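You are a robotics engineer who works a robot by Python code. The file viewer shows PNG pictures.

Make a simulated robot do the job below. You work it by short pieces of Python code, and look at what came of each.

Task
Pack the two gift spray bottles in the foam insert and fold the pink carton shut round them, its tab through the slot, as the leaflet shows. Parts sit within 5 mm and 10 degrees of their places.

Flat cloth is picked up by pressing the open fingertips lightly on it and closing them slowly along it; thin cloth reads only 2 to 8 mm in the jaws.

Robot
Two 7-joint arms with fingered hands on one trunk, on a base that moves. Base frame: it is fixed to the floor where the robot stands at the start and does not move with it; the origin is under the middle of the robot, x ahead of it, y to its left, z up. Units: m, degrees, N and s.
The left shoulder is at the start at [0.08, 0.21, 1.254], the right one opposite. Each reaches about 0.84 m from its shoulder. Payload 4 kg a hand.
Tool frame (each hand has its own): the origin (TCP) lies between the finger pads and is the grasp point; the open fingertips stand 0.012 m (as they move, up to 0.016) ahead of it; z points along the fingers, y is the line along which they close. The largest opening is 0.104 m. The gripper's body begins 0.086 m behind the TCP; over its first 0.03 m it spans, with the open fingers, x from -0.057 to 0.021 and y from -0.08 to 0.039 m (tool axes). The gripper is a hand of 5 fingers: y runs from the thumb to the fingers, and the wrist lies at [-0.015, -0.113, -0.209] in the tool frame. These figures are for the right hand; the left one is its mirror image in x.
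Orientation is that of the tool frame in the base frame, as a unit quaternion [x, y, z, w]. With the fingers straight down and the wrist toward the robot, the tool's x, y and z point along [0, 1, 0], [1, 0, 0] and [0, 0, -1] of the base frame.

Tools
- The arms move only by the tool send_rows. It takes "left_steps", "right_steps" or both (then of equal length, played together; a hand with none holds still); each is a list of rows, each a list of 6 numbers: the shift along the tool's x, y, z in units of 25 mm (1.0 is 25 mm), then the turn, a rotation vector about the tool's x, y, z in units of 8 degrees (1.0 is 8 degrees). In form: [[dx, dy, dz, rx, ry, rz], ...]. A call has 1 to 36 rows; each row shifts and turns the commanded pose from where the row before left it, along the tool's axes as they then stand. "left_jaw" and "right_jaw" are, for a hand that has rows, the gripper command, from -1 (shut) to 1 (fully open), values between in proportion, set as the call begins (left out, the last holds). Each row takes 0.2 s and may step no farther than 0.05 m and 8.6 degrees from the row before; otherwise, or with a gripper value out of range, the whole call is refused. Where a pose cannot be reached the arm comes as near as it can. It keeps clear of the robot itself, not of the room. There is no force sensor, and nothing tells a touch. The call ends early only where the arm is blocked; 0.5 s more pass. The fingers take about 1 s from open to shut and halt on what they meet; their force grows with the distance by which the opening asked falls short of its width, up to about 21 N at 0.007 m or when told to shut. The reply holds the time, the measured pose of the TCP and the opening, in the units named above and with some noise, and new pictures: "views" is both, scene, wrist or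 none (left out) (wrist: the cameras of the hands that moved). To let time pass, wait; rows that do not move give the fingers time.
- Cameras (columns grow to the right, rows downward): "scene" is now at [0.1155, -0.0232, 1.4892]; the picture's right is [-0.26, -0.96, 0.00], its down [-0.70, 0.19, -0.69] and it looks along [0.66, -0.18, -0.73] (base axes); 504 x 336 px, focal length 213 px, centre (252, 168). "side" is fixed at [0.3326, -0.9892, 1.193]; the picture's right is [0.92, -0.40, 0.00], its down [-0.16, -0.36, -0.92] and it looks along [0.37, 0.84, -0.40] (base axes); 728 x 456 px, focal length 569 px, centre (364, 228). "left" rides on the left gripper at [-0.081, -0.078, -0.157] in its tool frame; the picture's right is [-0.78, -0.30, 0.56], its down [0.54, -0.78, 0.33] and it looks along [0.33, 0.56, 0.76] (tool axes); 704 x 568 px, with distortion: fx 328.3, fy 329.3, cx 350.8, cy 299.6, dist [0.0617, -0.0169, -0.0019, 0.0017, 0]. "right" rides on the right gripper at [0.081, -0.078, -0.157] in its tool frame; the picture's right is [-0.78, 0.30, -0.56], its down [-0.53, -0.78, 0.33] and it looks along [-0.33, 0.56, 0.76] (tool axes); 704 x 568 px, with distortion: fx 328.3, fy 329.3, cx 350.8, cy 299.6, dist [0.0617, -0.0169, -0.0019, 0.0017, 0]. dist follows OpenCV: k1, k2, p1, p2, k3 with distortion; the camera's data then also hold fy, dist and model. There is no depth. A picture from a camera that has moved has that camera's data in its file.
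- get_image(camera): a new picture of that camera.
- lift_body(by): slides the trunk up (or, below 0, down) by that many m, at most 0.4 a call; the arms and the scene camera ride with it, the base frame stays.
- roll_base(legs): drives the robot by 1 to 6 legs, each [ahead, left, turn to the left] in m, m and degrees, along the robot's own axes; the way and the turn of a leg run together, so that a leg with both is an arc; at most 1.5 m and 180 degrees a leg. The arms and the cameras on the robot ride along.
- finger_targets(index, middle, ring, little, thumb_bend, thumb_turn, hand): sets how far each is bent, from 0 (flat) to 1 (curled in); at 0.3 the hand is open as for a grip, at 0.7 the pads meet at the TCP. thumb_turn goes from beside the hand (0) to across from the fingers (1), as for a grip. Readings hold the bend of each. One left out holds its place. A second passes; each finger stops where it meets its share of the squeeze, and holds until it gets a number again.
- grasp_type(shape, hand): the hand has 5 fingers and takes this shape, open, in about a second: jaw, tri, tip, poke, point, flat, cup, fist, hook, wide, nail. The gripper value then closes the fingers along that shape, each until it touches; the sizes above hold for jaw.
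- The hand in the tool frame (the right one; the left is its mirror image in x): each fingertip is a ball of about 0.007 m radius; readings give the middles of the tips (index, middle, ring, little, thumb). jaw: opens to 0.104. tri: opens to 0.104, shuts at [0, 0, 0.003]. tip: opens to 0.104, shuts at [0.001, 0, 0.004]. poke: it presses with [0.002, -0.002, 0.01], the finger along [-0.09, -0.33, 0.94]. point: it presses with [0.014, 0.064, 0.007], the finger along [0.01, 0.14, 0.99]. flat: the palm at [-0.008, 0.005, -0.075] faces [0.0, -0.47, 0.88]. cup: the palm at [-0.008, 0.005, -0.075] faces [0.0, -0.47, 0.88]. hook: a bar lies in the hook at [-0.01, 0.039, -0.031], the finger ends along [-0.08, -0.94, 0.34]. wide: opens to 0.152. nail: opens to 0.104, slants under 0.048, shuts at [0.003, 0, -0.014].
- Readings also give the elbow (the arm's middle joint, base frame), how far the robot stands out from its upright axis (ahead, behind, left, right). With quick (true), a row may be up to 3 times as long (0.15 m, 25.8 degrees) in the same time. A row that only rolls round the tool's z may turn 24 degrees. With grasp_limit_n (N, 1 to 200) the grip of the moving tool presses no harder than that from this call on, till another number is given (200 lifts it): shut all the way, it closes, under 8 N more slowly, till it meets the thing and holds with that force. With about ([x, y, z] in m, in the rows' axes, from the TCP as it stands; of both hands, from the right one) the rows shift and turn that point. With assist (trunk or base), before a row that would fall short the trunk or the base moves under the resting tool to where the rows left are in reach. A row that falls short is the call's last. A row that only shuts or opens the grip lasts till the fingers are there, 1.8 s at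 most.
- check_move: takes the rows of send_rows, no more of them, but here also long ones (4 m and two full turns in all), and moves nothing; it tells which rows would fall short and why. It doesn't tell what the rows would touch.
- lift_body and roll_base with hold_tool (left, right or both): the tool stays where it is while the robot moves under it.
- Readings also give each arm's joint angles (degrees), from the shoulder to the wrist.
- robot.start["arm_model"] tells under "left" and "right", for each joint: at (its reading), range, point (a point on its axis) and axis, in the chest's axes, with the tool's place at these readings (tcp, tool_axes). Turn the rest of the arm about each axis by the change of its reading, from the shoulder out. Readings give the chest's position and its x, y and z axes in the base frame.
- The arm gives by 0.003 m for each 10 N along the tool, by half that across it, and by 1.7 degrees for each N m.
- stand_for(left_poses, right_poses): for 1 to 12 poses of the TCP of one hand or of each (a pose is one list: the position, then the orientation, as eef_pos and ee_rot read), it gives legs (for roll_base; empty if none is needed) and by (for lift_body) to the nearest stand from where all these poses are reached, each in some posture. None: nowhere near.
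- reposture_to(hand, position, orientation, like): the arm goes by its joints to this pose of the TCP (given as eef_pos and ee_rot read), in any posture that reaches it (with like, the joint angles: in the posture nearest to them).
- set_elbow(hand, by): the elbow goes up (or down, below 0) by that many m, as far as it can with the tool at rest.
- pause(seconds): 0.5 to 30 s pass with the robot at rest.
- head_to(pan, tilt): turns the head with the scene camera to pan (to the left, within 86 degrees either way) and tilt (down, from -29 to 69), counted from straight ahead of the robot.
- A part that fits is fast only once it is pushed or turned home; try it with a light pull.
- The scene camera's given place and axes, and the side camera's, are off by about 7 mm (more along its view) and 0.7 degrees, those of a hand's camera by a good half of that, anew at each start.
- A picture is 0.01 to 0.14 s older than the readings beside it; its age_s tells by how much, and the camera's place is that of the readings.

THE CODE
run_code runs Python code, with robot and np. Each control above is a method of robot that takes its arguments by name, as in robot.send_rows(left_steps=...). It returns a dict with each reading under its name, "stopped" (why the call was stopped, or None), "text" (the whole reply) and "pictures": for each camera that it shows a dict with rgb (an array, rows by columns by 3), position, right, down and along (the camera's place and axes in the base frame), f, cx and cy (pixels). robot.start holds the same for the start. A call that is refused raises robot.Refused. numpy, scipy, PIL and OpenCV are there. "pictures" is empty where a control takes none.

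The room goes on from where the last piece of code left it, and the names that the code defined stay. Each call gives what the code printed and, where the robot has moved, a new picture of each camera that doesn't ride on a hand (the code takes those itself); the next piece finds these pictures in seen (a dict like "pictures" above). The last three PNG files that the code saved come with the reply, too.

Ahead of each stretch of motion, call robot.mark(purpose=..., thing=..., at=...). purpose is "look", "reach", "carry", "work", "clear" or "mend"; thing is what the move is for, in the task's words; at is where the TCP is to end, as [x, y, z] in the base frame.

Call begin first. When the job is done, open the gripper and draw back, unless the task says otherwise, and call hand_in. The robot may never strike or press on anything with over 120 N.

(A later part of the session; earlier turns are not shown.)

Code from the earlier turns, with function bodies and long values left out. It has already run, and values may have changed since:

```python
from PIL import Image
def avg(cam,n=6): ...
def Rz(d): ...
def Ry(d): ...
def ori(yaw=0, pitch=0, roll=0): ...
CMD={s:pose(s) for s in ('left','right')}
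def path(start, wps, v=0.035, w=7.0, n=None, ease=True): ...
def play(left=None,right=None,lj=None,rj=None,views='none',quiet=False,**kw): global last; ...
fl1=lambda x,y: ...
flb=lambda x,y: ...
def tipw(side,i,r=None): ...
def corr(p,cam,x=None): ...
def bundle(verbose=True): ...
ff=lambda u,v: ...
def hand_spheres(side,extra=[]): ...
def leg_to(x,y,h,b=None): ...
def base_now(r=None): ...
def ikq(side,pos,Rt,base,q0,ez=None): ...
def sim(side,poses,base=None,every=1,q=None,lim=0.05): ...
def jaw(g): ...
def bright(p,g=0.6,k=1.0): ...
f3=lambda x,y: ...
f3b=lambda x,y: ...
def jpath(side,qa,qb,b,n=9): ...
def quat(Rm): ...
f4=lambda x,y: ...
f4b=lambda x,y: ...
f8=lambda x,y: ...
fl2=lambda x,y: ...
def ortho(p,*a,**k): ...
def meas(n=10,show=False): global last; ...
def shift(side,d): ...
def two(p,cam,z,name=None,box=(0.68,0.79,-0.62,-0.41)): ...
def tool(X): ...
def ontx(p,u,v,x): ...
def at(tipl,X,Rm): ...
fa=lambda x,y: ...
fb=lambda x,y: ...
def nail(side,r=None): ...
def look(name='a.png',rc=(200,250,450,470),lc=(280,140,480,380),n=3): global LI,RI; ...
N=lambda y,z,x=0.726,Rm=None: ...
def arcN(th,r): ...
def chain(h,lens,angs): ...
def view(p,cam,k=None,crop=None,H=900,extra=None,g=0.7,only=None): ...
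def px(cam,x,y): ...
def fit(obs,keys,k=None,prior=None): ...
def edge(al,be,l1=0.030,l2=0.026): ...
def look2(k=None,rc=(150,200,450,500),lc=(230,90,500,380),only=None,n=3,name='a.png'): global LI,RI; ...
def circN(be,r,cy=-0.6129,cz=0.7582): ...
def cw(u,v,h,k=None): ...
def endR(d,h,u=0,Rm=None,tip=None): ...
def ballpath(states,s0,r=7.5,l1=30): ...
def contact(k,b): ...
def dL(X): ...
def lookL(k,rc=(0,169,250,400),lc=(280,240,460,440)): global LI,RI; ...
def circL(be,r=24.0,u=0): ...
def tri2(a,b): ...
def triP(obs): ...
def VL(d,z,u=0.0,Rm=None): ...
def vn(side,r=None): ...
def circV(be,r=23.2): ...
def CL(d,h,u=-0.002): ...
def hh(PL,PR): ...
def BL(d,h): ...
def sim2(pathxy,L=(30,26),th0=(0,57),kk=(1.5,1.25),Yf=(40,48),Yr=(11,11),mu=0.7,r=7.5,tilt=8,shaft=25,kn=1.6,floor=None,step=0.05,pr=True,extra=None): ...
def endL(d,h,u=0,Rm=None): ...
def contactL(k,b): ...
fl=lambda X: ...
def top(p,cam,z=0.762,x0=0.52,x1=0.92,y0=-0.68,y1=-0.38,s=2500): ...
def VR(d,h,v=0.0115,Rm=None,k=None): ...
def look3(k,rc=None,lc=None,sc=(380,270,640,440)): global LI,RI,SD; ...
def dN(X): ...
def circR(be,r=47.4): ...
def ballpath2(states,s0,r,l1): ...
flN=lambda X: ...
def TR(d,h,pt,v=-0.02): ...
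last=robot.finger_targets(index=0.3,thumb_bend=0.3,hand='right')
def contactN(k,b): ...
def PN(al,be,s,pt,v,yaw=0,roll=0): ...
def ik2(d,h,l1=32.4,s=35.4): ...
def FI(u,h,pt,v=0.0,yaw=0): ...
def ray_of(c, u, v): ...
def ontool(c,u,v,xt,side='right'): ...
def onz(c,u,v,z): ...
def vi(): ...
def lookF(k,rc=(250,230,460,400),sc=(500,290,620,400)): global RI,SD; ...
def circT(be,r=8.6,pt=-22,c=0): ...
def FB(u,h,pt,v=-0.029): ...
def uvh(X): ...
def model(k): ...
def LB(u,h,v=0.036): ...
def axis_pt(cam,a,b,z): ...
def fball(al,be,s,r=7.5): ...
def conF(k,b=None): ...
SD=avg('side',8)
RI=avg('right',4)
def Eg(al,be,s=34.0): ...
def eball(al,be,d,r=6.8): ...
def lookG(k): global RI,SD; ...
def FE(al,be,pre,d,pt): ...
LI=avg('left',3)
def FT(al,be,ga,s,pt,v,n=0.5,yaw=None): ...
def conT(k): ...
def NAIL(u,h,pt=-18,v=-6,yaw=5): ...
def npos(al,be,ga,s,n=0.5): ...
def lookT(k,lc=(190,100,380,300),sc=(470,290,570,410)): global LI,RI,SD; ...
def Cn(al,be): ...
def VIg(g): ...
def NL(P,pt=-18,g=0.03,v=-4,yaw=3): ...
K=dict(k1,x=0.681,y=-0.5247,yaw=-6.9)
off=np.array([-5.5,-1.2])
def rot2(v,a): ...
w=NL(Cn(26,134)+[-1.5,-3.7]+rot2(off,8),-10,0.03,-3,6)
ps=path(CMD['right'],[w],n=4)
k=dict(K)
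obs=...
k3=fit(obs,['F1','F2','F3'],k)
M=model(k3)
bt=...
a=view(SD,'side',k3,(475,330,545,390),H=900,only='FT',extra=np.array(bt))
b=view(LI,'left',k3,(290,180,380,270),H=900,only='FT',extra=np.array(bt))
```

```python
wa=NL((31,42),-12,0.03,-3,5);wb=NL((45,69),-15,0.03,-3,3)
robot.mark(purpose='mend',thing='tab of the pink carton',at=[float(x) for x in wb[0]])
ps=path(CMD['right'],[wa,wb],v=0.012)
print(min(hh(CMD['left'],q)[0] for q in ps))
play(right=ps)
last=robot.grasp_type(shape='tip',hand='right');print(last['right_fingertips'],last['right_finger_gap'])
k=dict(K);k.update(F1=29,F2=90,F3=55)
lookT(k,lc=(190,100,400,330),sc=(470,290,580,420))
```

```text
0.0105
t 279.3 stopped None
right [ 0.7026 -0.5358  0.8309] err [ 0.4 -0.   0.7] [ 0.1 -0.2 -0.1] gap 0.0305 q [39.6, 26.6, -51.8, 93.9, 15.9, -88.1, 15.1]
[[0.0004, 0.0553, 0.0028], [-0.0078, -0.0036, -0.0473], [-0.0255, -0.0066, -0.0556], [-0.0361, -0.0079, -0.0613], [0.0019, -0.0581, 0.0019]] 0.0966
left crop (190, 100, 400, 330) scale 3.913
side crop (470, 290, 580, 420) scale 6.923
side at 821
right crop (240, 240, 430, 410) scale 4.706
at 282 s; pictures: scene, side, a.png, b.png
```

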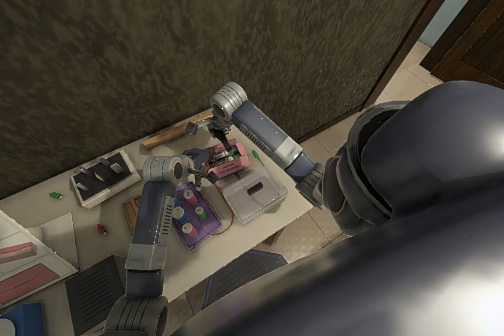

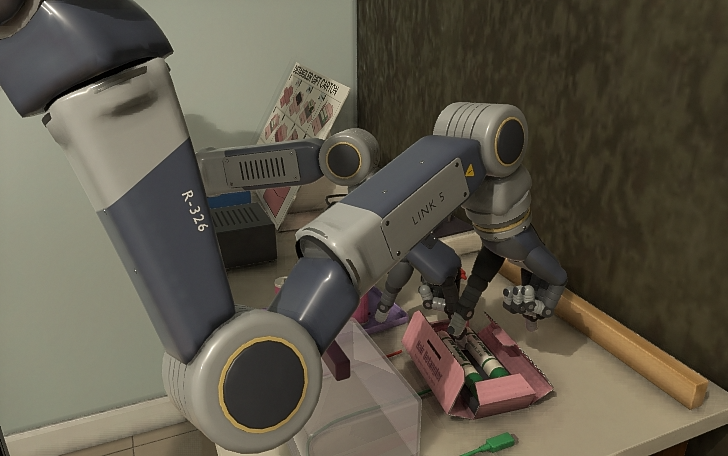

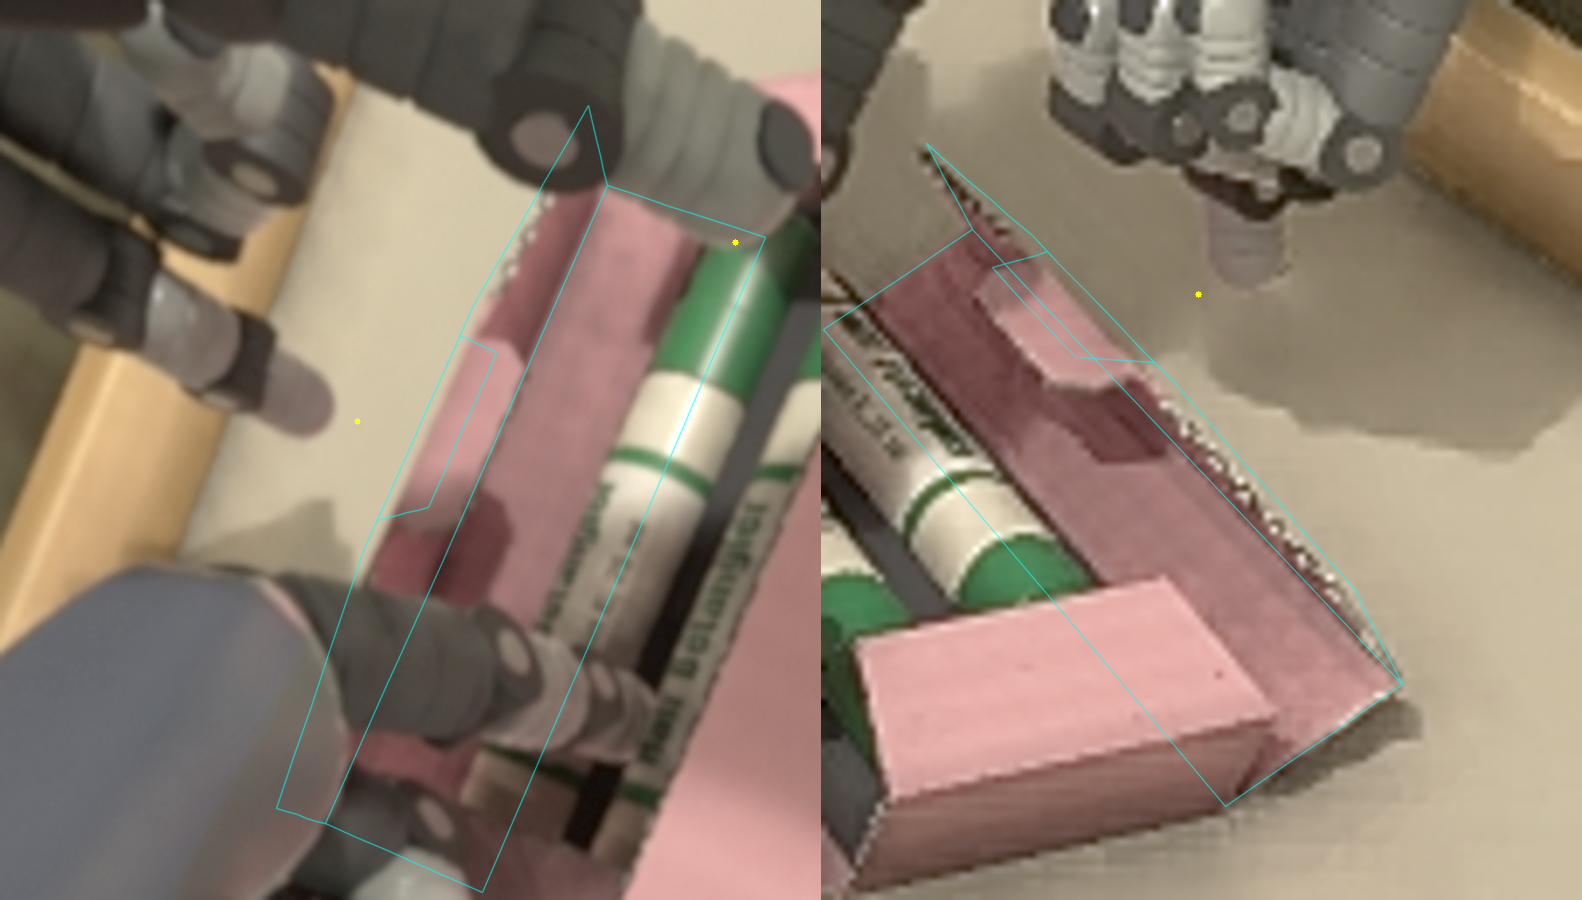

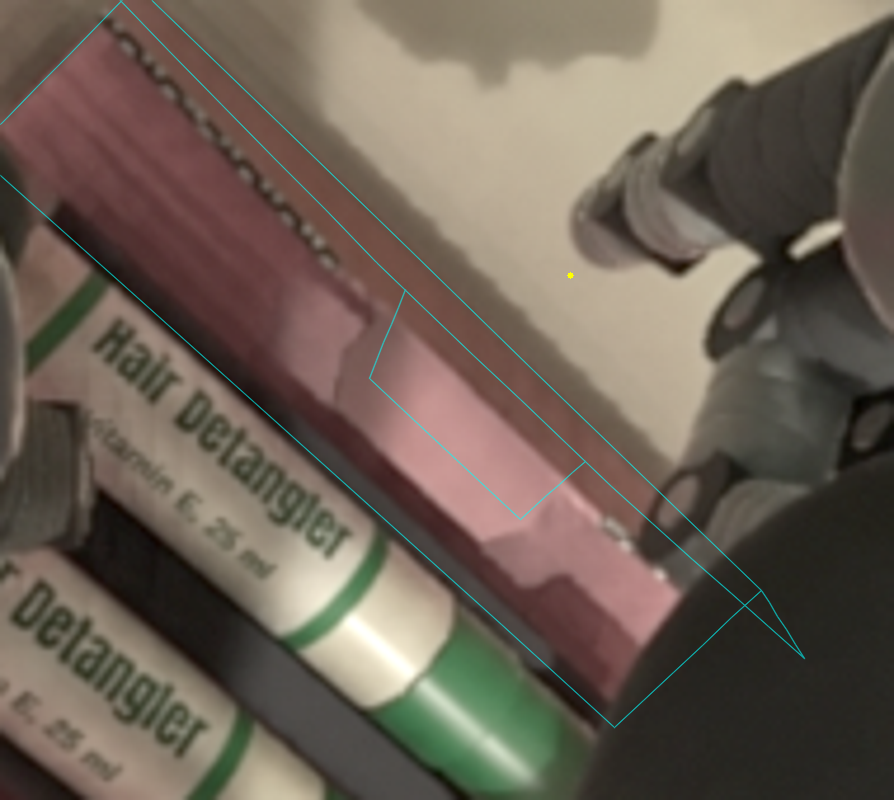

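```python
obs=[('F1r',px('side',1402-821,686)),('T0r',px('side',1130-821,378)),('T1r',px('side',1046-821,384)),('T1l',px('side',975-821,297)),('T1l',px('left',455,532)),('T1r',px('left',523,366)),('T0r',px('left',478,340)),('T0l',px('left',392,528)),('T1l',px('right',335,392)),('T0l',px('right',378,312))]
k3=fit(obs,['F1','F2','F3'],k)
k4=fit(obs,['F1','F2','F3','x','y','yaw'],k3)
M=model(k4)
for n in M:
    if n[0] in 'FT': print(n,uvh(M[n]))
def circ(u,h,v,r=9.5): return [cw((u+r*np.cos(a))*1e-3,v*1e-3,(h+r*np.sin(a))*1e-3) for a in np.radians(np.arange(-20,201,20))]
bt=np.array(circ(15,15.9,-25)+circ(-15,15.9,-25)+circ(15,15.9,-8)+circ(-15,15.9,-8))
a=view(RI,'right',k4,(200,280,400,480),H=900,extra=bt);b=view(LI,'left',k4,(300,130,460,330),H=900,extra=bt)
Image.fromarray(np.hstack([a,b])).save('a.png')
Image.fromarray(view(SD,'side',k4,(430,310,570,430),H=1000,extra=bt)).save('b.png')
```

```text
{'F1': 29.4176, 'F2': 95.7768, 'F3': 61.7688} res px [-0.  -0.4  0.8 -0.5  1.4  0.  -0.4 -0.5  1.1 -2.3  1.   0.8  0.1  0.4  1.1 -0.2  1.2  1.6  1.5 -0.7]
{'F1': 30.4285, 'F2': 95.7397, 'F3': 60.2592, 'x': 0.6814, 'y': -0.5233, 'yaw': -8.126} res px [-0.6 -0.8  0.3 -0.8  0.8 -0.4 -0.7 -1.   0.5 -1.6  0.9  1.5  0.1  0.9  0.6  0.3  0.6  1.   1.1 -1.2]
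F0l [36.8 71.9  0. ]
F0r [ 34.9 -70.7   0. ]
F1l [67.  71.5 17.7]
F1r [ 65.1 -71.1  17.7]
F2l [52.5 71.7 37.5]
F2r [ 50.6 -71.   37.5]
F3l [45.6 24.  46.1]
F3r [ 44.9 -23.   46.1]
T0l [45.5 18.5 46.1]
T0r [ 45.  -17.5  46.1]
T1l [32.3 15.1 44.7]
T1r [ 31.9 -13.9  44.7]
right crop (200, 280, 400, 480) scale 4.5
left crop (300, 130, 460, 330) scale 4.5
side crop (430, 310, 570, 430) scale 8.333
at 282 s; pictures: a.png, b.png
```

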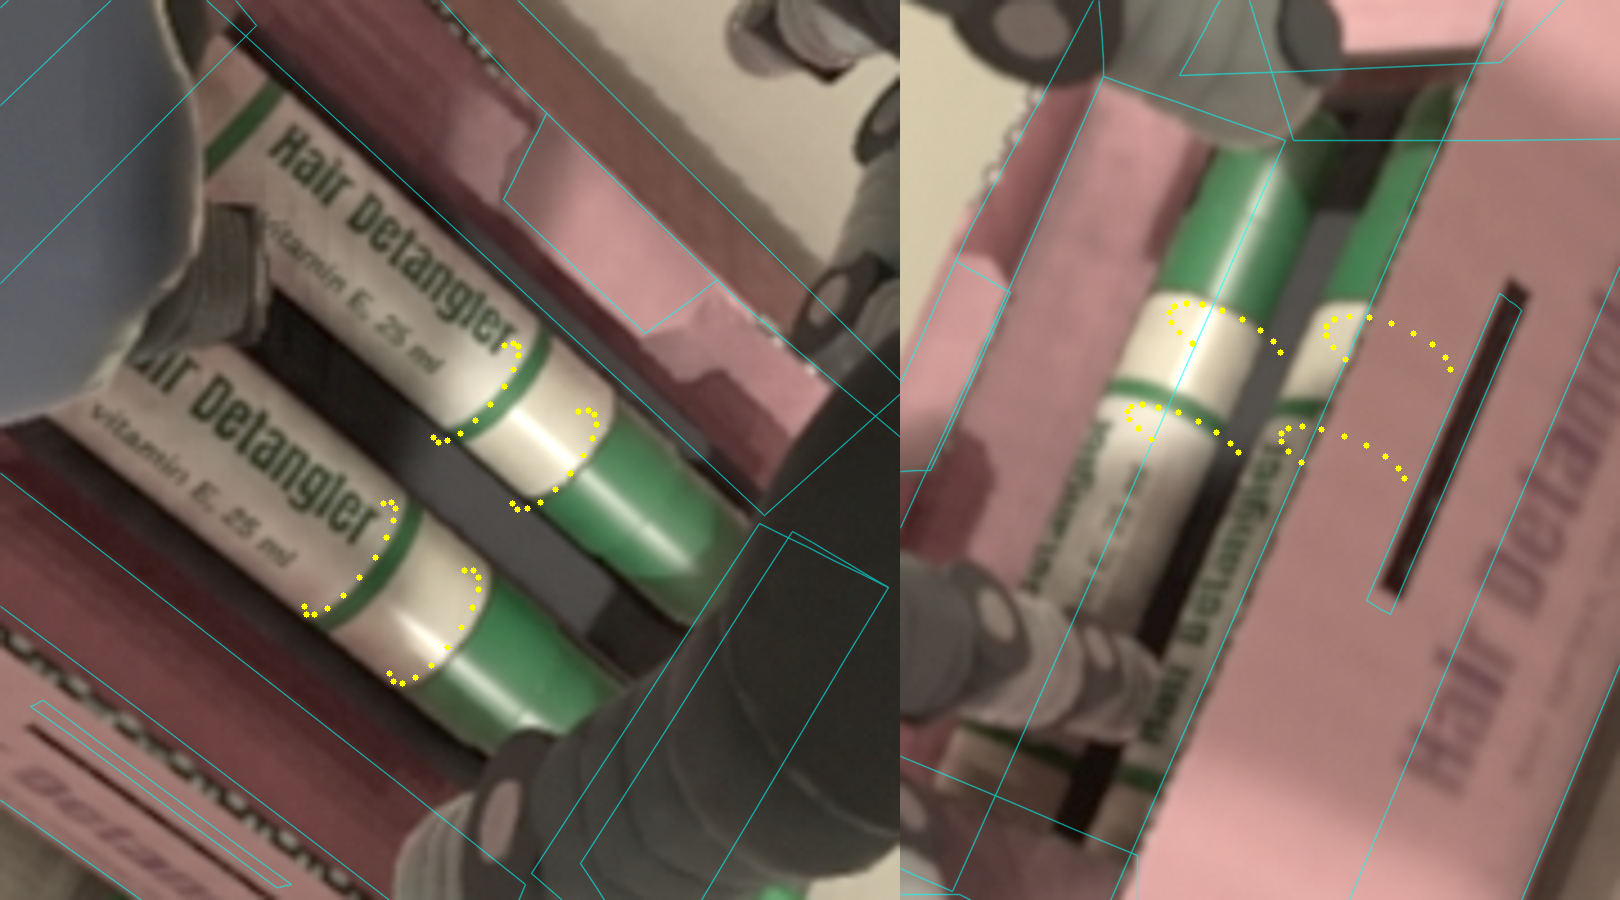

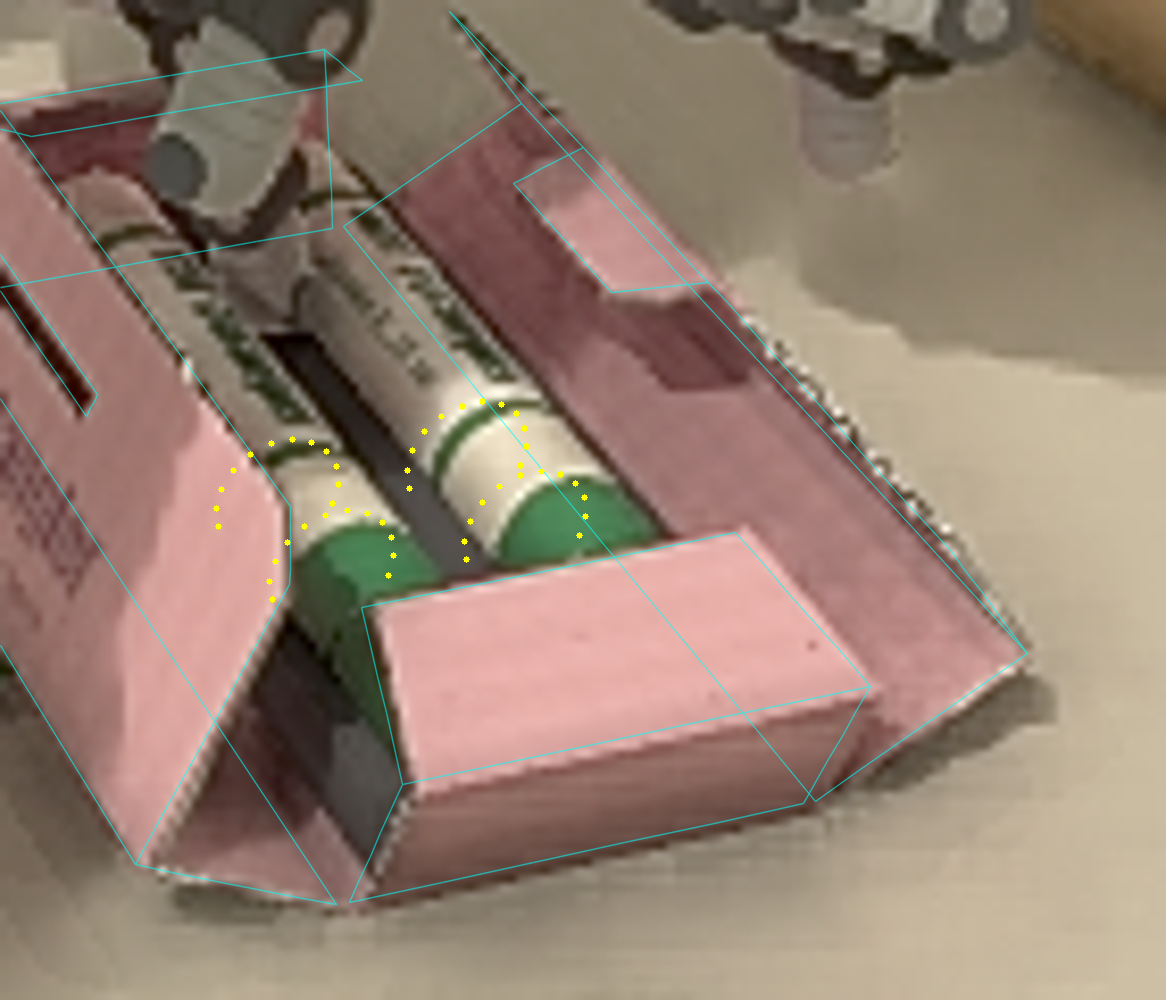

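```python
K.update(k4);K['yaw']=-7.7;K['y']=-0.5238
def e2(a): a=np.radians(a);return np.array([np.cos(a),np.sin(a)])
RT,RI_=8.6,7.2
def balls(al,be,ga,st,si,nt=0,ni=0):
    C=Cn(al,be);f=al+be;g=f+ga
    T=C+st*e2(g)+(RT+nt)*e2(g-90);I=C-si*e2(f)+(RI_+ni)*e2(f-90)
    d=I-T;return T,I,np.degrees(np.arctan2(d[1],d[0])),np.linalg.norm(d)
def roll_plan(seq,st0,si0):
    out=[];al,be,ga=seq[0];T,I,p0,D=balls(al,be,ga,st0,si0);f0=al+be;g0=f0+ga
    for al,be,ga in seq:
        p=p0
        for _ in range(50):
            st=st0-RT*np.radians((al+be+ga-g0)-(p-p0));si=si0-RI_*np.radians((p-p0)-(al+be-f0))
            T,I,p,D=balls(al,be,ga,st,si)
        out.append((al,be,ga,st,si,T,I,p,D));print(al,be,ga,'st %.1f si %.1f'%(st,si),T.round(1),I.round(1),'pitch %.1f D %.1f'%(p,D))
    return out
seq=[(30,96,61),(29,106,70),(28,109,85),(28,106,100),(28,102,115),(29,99,130),(30,97,144)]
for si0 in (8,11,14):
    print(si0);o=roll_plan(seq,11.5,si0)
TC=np.array([0.001,0.0,0.0035])
def TP(T,I,v=-3,yaw=3):
    d=I-T;p=np.degrees(np.arctan2(d[1],d[0]));m=(T+I)/2
    return at(TC,cw(m[0]*1e-3,v*1e-3,m[1]*1e-3),ori(yaw,p,0))
for yw in (-7,0,5):
    print(yw,[hh(CMD['left'],TP(r[5],r[6],-4,yw))[0] for r in o])
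```

```text
8
30 96 61 st 11.5 si 8.0 [32.5 53.1] [55.4 43.7] pitch -22.2 D 24.8
29 106 70 st 11.0 si 7.3 [27.4 45. ] [51.3 41.8] pitch -7.7 D 24.1
28 109 85 st 10.1 si 6.1 [27.2 40. ] [49.8 41.5] pitch 3.7 D 22.7
28 106 100 st 9.4 si 4.8 [29.3 39.2] [50.3 43.3] pitch 11.0 D 21.4
28 102 115 st 8.9 si 3.4 [32.  38.9] [51.3 45.4] pitch 18.7 D 20.3
29 99 130 st 8.7 si 1.7 [34. 38.] [50.9 47.8] pitch 30.2 D 19.6
30 97 144 st 8.7 si -0.1 [36.  36.8] [50.1 50. ] pitch 43.1 D 19.4
11
30 96 61 st 11.5 si 11.0 [32.5 53.1] [57.2 41.3] pitch -25.5 D 27.4
29 106 70 st 10.8 si 10.4 [27.6 45.1] [53.5 39.6] pitch -12.0 D 26.5
28 109 85 st 9.7 si 9.5 [27.5 40.4] [52.3 39.2] pitch -2.6 D 24.8
28 106 100 st 8.5 si 8.6 [29.8 39.9] [52.9 40.6] pitch 1.6 D 23.1
28 102 115 st 7.3 si 7.7 [32.7 40.4] [54.1 42.1] pitch 4.5 D 21.4
29 99 130 st 6.0 si 6.9 [34.6 40.6] [54.2 43.7] pitch 8.8 D 19.8
30 97 144 st 4.6 si 6.4 [35.9 40.9] [54.  44.9] pitch 12.4 D 18.5
14
30 96 61 st 11.5 si 14.0 [32.5 53.1] [59.  38.9] pitch -28.2 D 30.1
29 106 70 st 10.7 si 13.5 [27.7 45.1] [55.7 37.4] pitch -15.5 D 29.1
28 109 85 st 9.3 si 12.8 [27.8 40.6] [54.7 37. ] pitch -7.6 D 27.2
28 106 100 st 7.8 si 12.2 [30.2 40.5] [55.4 38. ] pitch -5.6 D 25.3
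28 102 115 st 6.2 si 11.7 [33.2 41.4] [56.6 39.1] pitch -5.8 D 23.5
29 99 130 st 4.2 si 11.4 [35.  42.4] [57.  40.1] pitch -5.9 D 22.1
30 97 144 st 2.1 si 11.4 [35.9 43.4] [57.1 40.8] pitch -6.9 D 21.4
-7 [np.float64(0.0515), np.float64(0.0373), np.float64(0.0175), np.float64(0.0142), np.float64(0.0163), np.float64(0.0176), np.float64(0.0205)]
0 [np.float64(0.0539), np.float64(0.0333), np.float64(0.0175), np.float64(0.0153), np.float64(0.0171), np.float64(0.0182), np.float64(0.0204)]
5 [np.float64(0.0557), np.float64(0.0316), np.float64(0.0194), np.float64(0.018), np.float64(0.0195), np.float64(0.0205), np.float64(0.0222)]
at 282 s; pictures: none, as the robot has not moved
```

```python
o=roll_plan(seq,11.3,10.2)
YW=-3
T,I,p,D=balls(30,96,61,11.3,10.2,3,3);print(T,I,p,D)
w=TP(T,I,-2,YW);wu=(w[0]+[0.001,0,0.008],w[1])
robot.mark(purpose='mend',thing='tab of the pink carton',at=[float(x) for x in w[0]])
ps=path(CMD['right'],[wu],n=5)+path(wu,[w],n=2)
print(min(hh(CMD['left'],q)[0] for q in ps));sim('right',ps,None,3)
play(right=ps,rj=jaw((D-15.5)*1e-3))
def lookP(k,lc=(230,130,380,280),sc=(480,310,570,400),rc=(250,250,420,410)):
    global SD,RI,LI
    ex=np.array([tipw('right',0),tipw('right',4)]);SD=avg('side',8);LI=avg('left',4);RI=avg('right',3)
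    print('index',uvh(ex[0]),'thumb',uvh(ex[1]),last['right_fingertips'][0],last['right_fingertips'][4],last['right_finger_gap'])
    a=view(LI,'left',k,lc,H=900,g=0.7,only='FT',extra=ex);b=view(SD,'side',k,sc,H=900,g=0.7,only='FT',extra=ex);print('side at',a.shape[1])
    Image.fromarray(np.hstack([a,b])).save('a.png');Image.fromarray(view(RI,'right',k,rc,H=800,g=0.7,only='FT',extra=ex)).save('b.png')
lookP(K)
```

```text
30 96 61 st 11.3 si 10.2 [32.7 53.1] [56.7 42. ] pitch -24.9 D 26.6
29 106 70 st 10.6 si 9.6 [27.7 45.2] [52.9 40.2] pitch -11.2 D 25.7
28 109 85 st 9.6 si 8.6 [27.6 40.4] [51.7 39.8] pitch -1.5 D 24.1
28 106 100 st 8.5 si 7.7 [29.8 39.9] [52.3 41.2] pitch 3.3 D 22.5
28 102 115 st 7.4 si 6.7 [32.7 40.3] [53.4 42.9] pitch 7.1 D 20.9
29 99 130 st 6.3 si 5.7 [34.5 40.3] [53.4 44.6] pitch 12.9 D 19.4
30 97 144 st 5.3 si 4.8 [35.9 40.1] [53.  46.1] pitch 19.3 D 18.1
[32.2914 56.1138] [59.1682 43.7208] -24.754541357520818 29.596457685191528
0.0383
0 [ 0.7059 -0.5354  0.8291] [ 38.  29. -51.  91.  17. -89.  16.] elb [ 0.4  -0.65  0.95] 0.0 0.0 {}
3 [ 0.7262 -0.5333  0.8225] [ 30.  37. -48.  79.  22. -92.  22.] elb [ 0.44 -0.66  0.97] 0.0 0.0 {}
6 [ 0.7278 -0.533   0.8137] [ 29.  37. -48.  76.  22. -91.  22.] elb [ 0.44 -0.65  0.97] 0.0 0.0 {'table': 0.049}
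t 285.0 stopped None
right [ 0.7261 -0.5339  0.8137] err [-1.7 -0.9  0. ] [ 0.1 -0.2 -0.1] gap 0.0146 q [30.7, 36.9, -48.9, 77.7, 22.7, -90.9, 22.8]
index [54.8 -2.3 44.7] thumb [30.5 -4.7 56.3] [0.001, 0.0119, 0.0038] [0.0005, -0.0152, 0.0034] 0.0146
left crop (230, 130, 380, 280) scale 6.0
side crop (480, 310, 570, 400) scale 10.0
side at 900
right crop (250, 250, 420, 410) scale 5.0
at 285 s; pictures: scene, side, a.png, b.png
```

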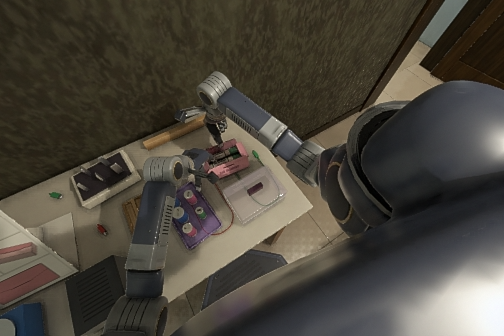

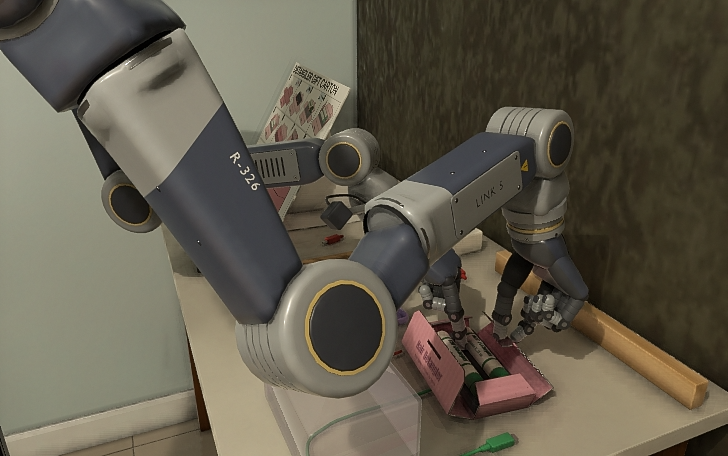

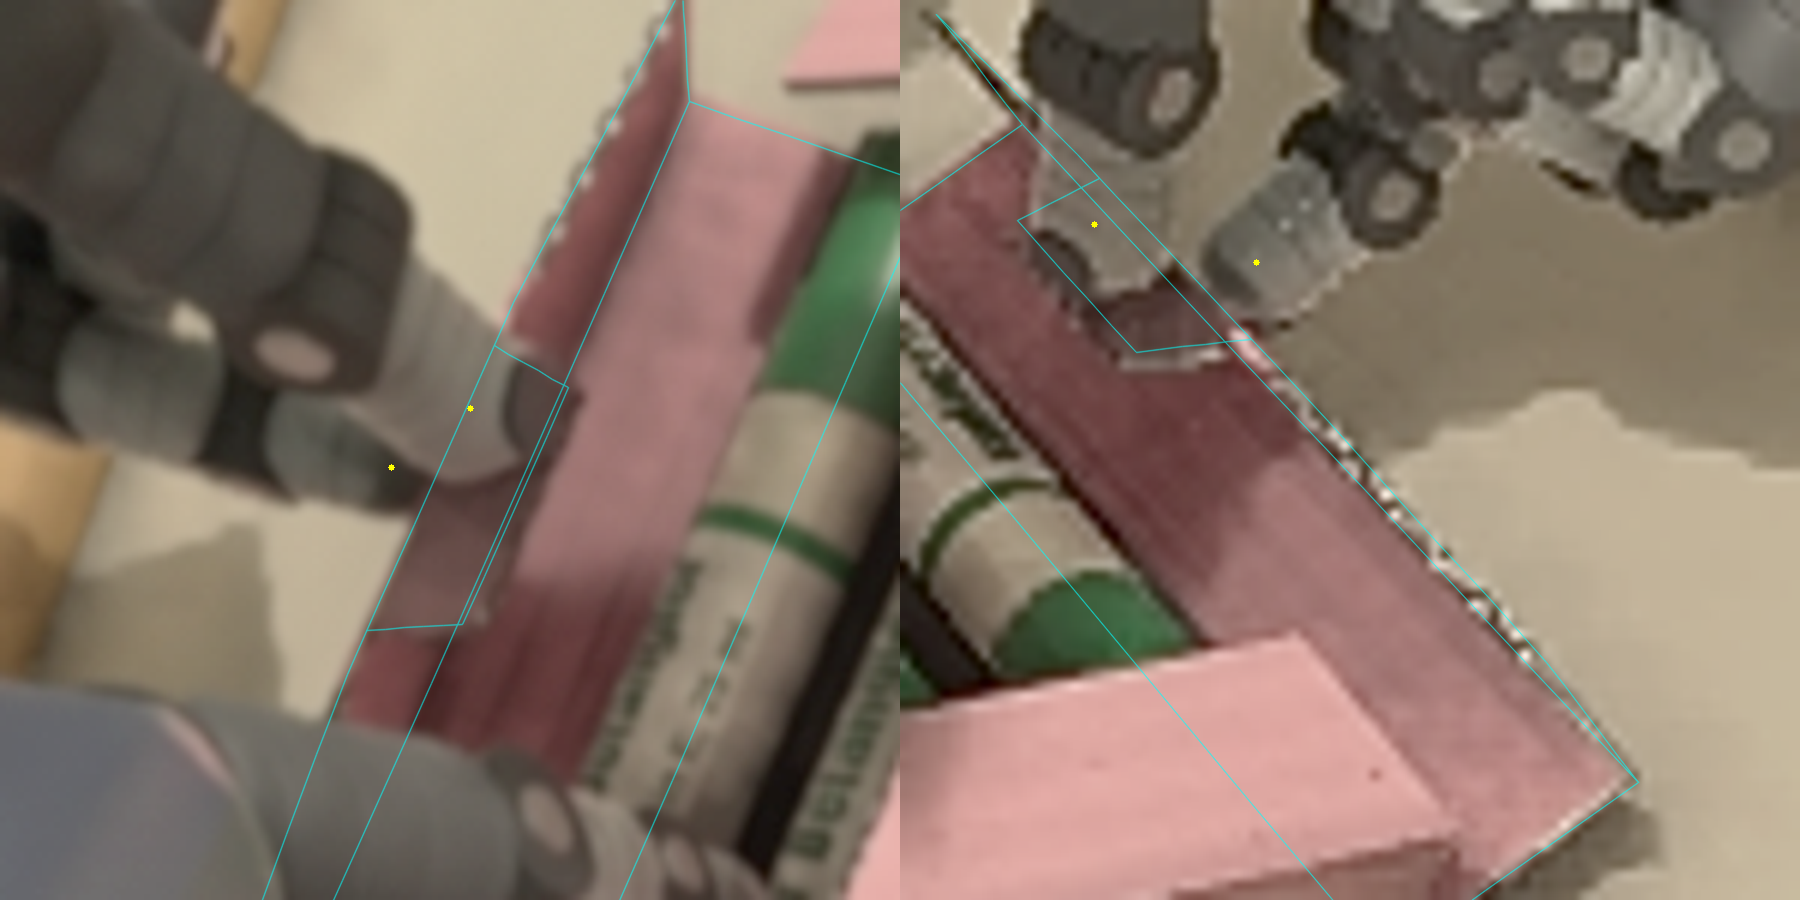

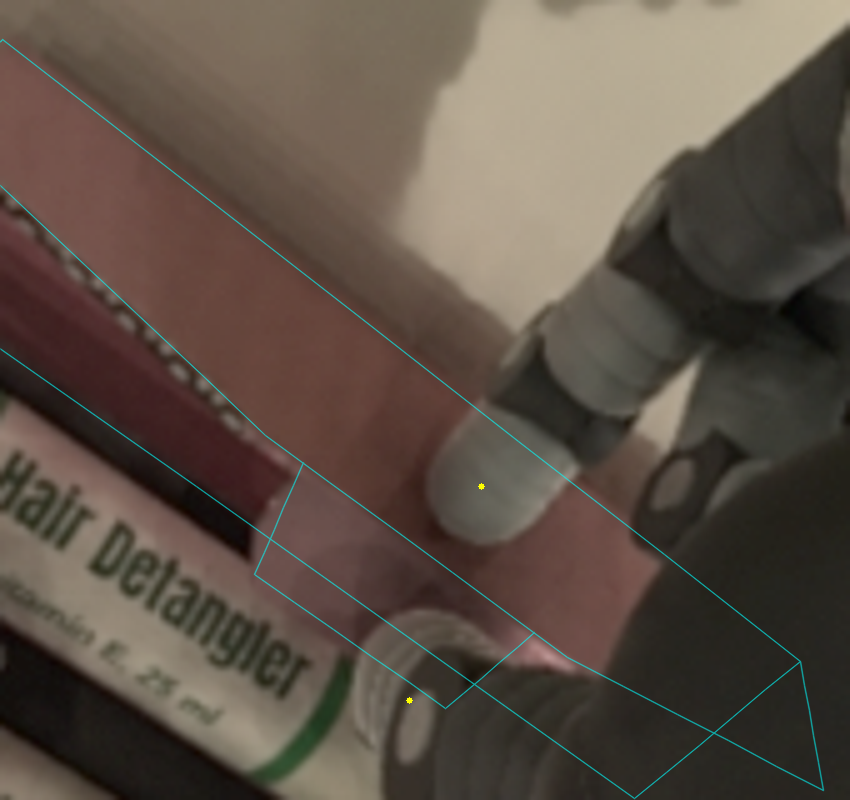

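```python
TC=np.array([0.001,-0.00165,0.0035])
W=[TP(r[5],r[6],-1,YW) for r in o]
def sh(w,du=0,dh=0): return (w[0]+Rz(K['yaw'])@np.array([du*1e-3,0,0])+[0,0,dh*1e-3],w[1])
w0=sh(W[0],1.7,0.5)
ps=path(CMD['right'],[w0],n=2)+path(w0,[sh(W[1],0.5,-0.7)],n=4)
play(right=ps,quiet=True)
play(right=path(CMD['right'],[sh(W[2],0,-1)],n=4),rj=jaw(0.0105))
k=dict(K);k.update(F1=28,F2=109,F3=85);lookP(k)
```

```text
t 288.8 stopped None
right [ 0.724  -0.5315  0.8028] err [ 1.8 -0.3 -0.4] [ 0.1 -0.2 -0.1] gap 0.0115 q [44.1, 14.9, -54.8, 95.2, 1.5, -69.5, 18.6]
index [51.5 -0.2 38.7] thumb [34.1 -2.5 40.9] [0.001, 0.0084, 0.0033] [0.0002, -0.0092, 0.0015] 0.0115
left crop (230, 130, 380, 280) scale 6.0
side crop (480, 310, 570, 400) scale 10.0
side at 900
right crop (250, 250, 420, 410) scale 5.0
at 289 s; pictures: scene, side, a.png, b.png
```

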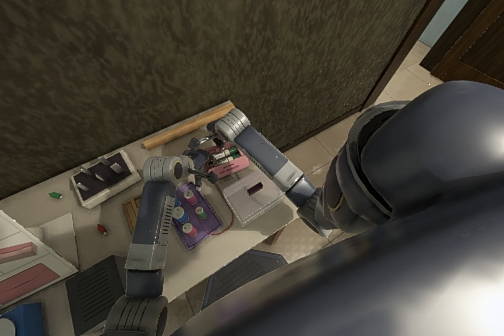

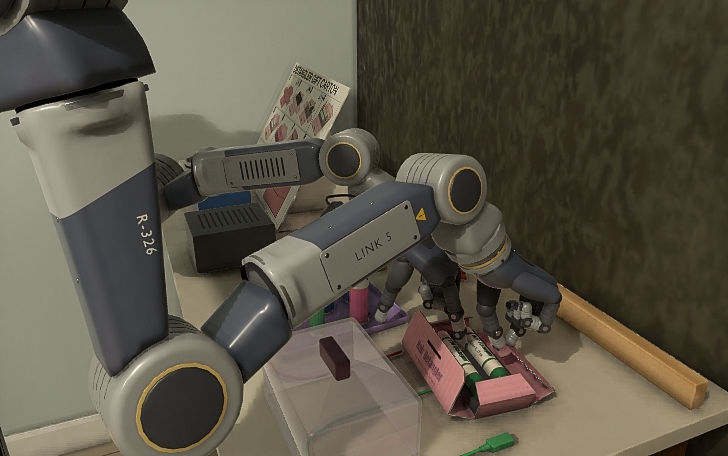

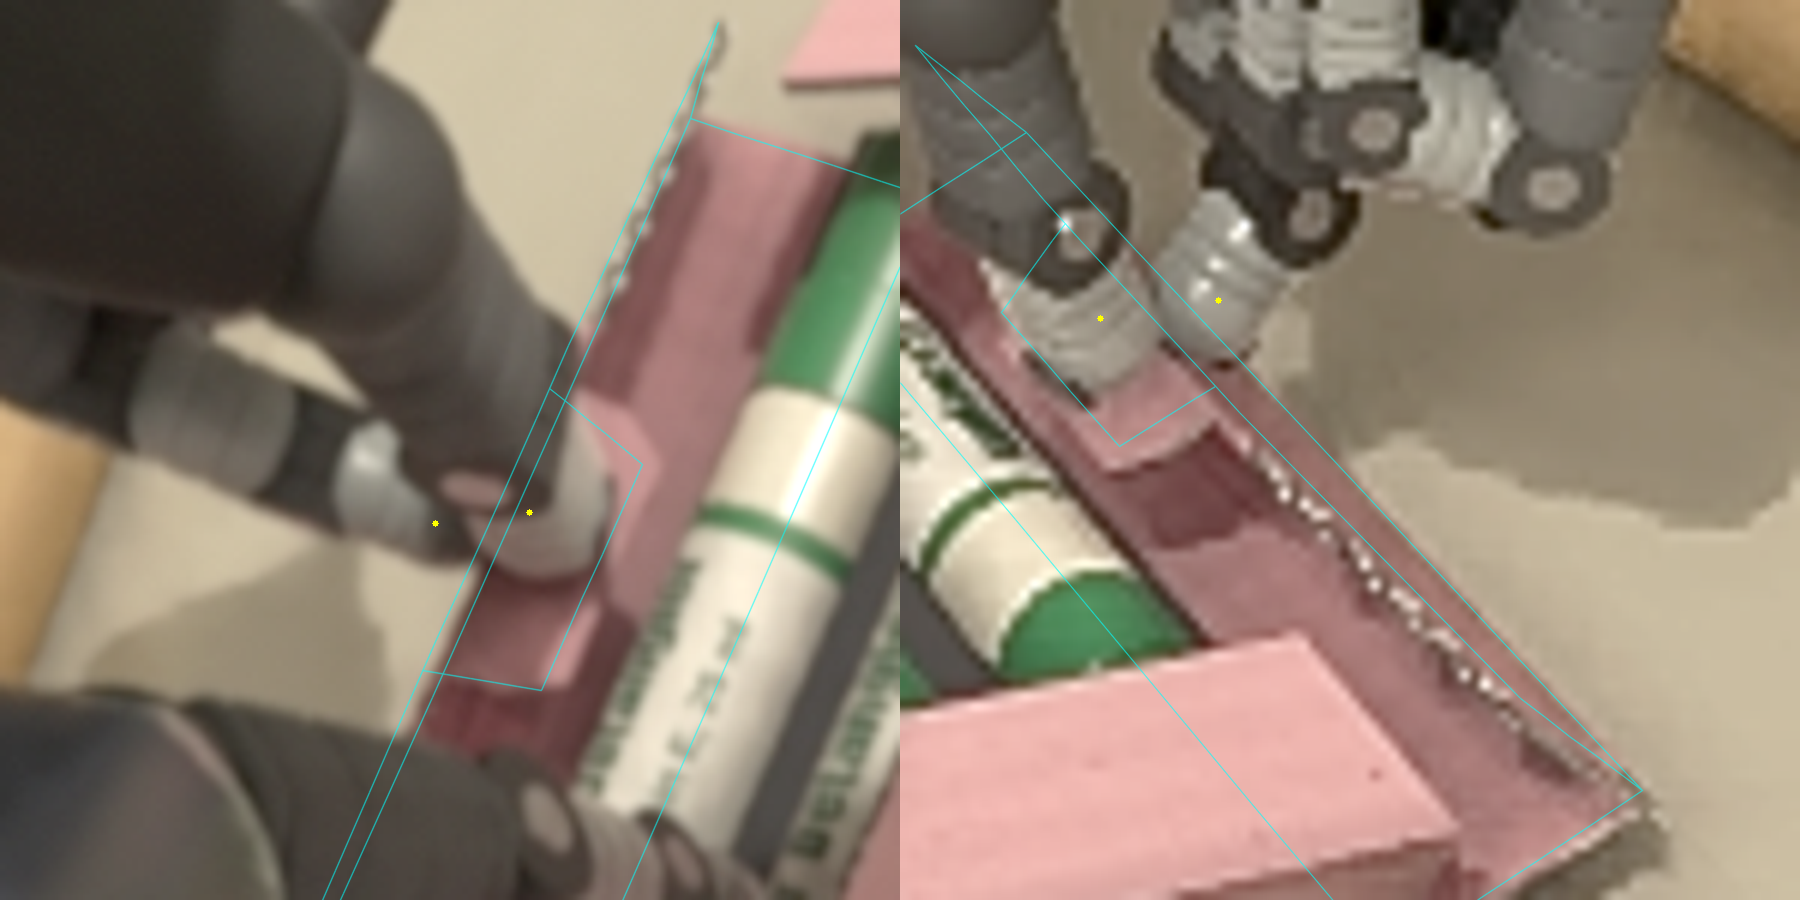

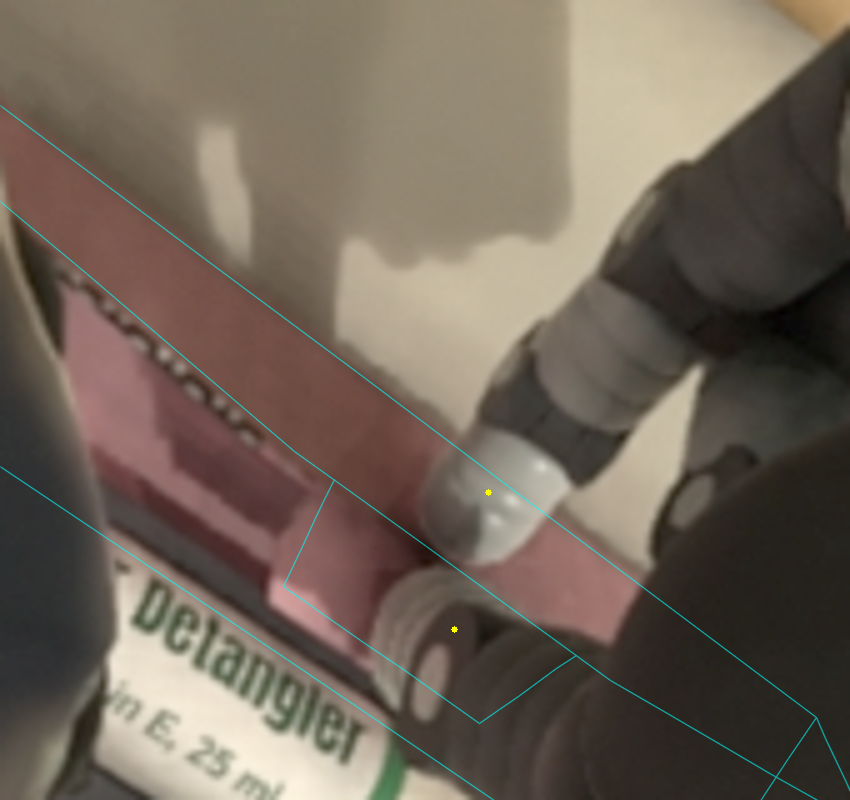

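```python
obs=[('F1r',px('side',1650-900,805)),('T0r',px('side',1216-900,420)),('T1r',px('side',1108-900,468)),('T1l',px('left',566,684)),('T1r',px('left',661,460)),('T0l',px('left',440,672)),('T1l',px('right',270,590)),('T0l',px('right',315,485))]
k3=fit(obs,['F1','F2','F3'],k)
M=model(k3)
for n in M:
    if n[0] in 'FT': print(n,uvh(M[n]))
print(last['text'][:1500])
```

```text
{'F1': 23.6873, 'F2': 115.6121, 'F3': 72.0287} res px [-0.2  0.1 -0.3 -1.   0.  -1.  -1.6  2.3 -0.7  1.9  0.2  1.9  0.3  1.5  1.  -0.1]
F0l [35.3 71.3  0. ]
F0r [ 35.3 -71.3   0. ]
F1l [67.4 71.4 14.1]
F1r [ 67.4 -71.3  14.1]
F2l [48.8 71.4 30. ]
F2r [ 48.8 -71.4  30. ]
F3l [40.7 23.5 37. ]
F3r [ 40.7 -23.5  37. ]
T0l [40.7 18.  37. ]
T0r [ 40.7 -18.   37. ]
T1l [29.4 14.5 30.2]
T1r [ 29.4 -14.5  30.2]
t: 288.8
left_eef_pos: [0.6625, -0.4411, 0.787]
left_ee_rot: [0.931, 0.365, -0.005, -0.011]
left_finger_gap: 0.1004
left_shape: fingers
left_bend: [0.33, 0.93, 0.95, 0.96, 0.3, 0.97]
left_fingertips: [[-0.0152, 0.0548, 0.0042], [0.0088, -0.0041, -0.047], [0.0249, -0.0067, -0.0549], [0.0362, -0.0079, -0.062], [0.0007, -0.0585, 0.0021]]
left_joint angles: [-27.5, 20.6, -10.7, 79.1, 11.1, -64.4, -12.3]
left_elbow: [0.3625, -0.1786, 0.93]
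right_eef_pos: [0.724, -0.5315, 0.8028]
right_ee_rot: [0.726, 0.688, -0.007, -0.009]
right_finger_gap: 0.0115
right_shape: tip
right_bend: [0.7, 0.97, 0.99, 1.0, 0.66, 1.0]
right_fingertips: [[0.001, 0.0084, 0.0033], [-0.0088, -0.0026, -0.0538], [-0.0248, -0.0065, -0.061], [-0.0362, -0.0067, -0.0669], [0.0002, -0.0092, 0.0015]]
right_joint angles: [44.1, 14.9, -54.8, 95.2, 1.5, -69.5, 18.6]
right_elbow: [0.336, -0.6171, 0.9264]
right joints allow a turn about the tool's z of: [90.0, -190.0]
trunk travel left (down, up): [-0.594, 0.246]
robot x, y, heading: [0.2098, -0.3576, 2.0]
stands out: [0.55, 0.27, 0.297, 0.326]
chest position: [0.2117, -0.3565, 1.2182]
chest axes: [[0.9993, 0.0378, -0.001], [-0.0378, 0.9993, 0.0005], [0.001, -0.0004, 1.0]]
head pan, tilt: [-35.1, 61.9]
at 289 s; pictures: none, as the robot has not moved
```

```python
last=robot.finger_targets(index=0.69,thumb_bend=0.6,hand='right');print(last['right_bend'],last['right_shape'])
k=dict(K);k.update(F1=26,F2=112,F3=70);lookP(k)
```

```text
[0.7, 0.99, 1.0, 1.0, 0.61, 1.0] fingers
index [51.6 -0.1 38.7] thumb [25.9 -3.8 40.4] [0.001, 0.0084, 0.0033] [-0.0006, -0.0175, 0.0022] 0.01
left crop (230, 130, 380, 280) scale 6.0
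side crop (480, 310, 570, 400) scale 10.0
side at 900
right crop (250, 250, 420, 410) scale 5.0
at 290 s; pictures: scene, side, a.png, b.png
```

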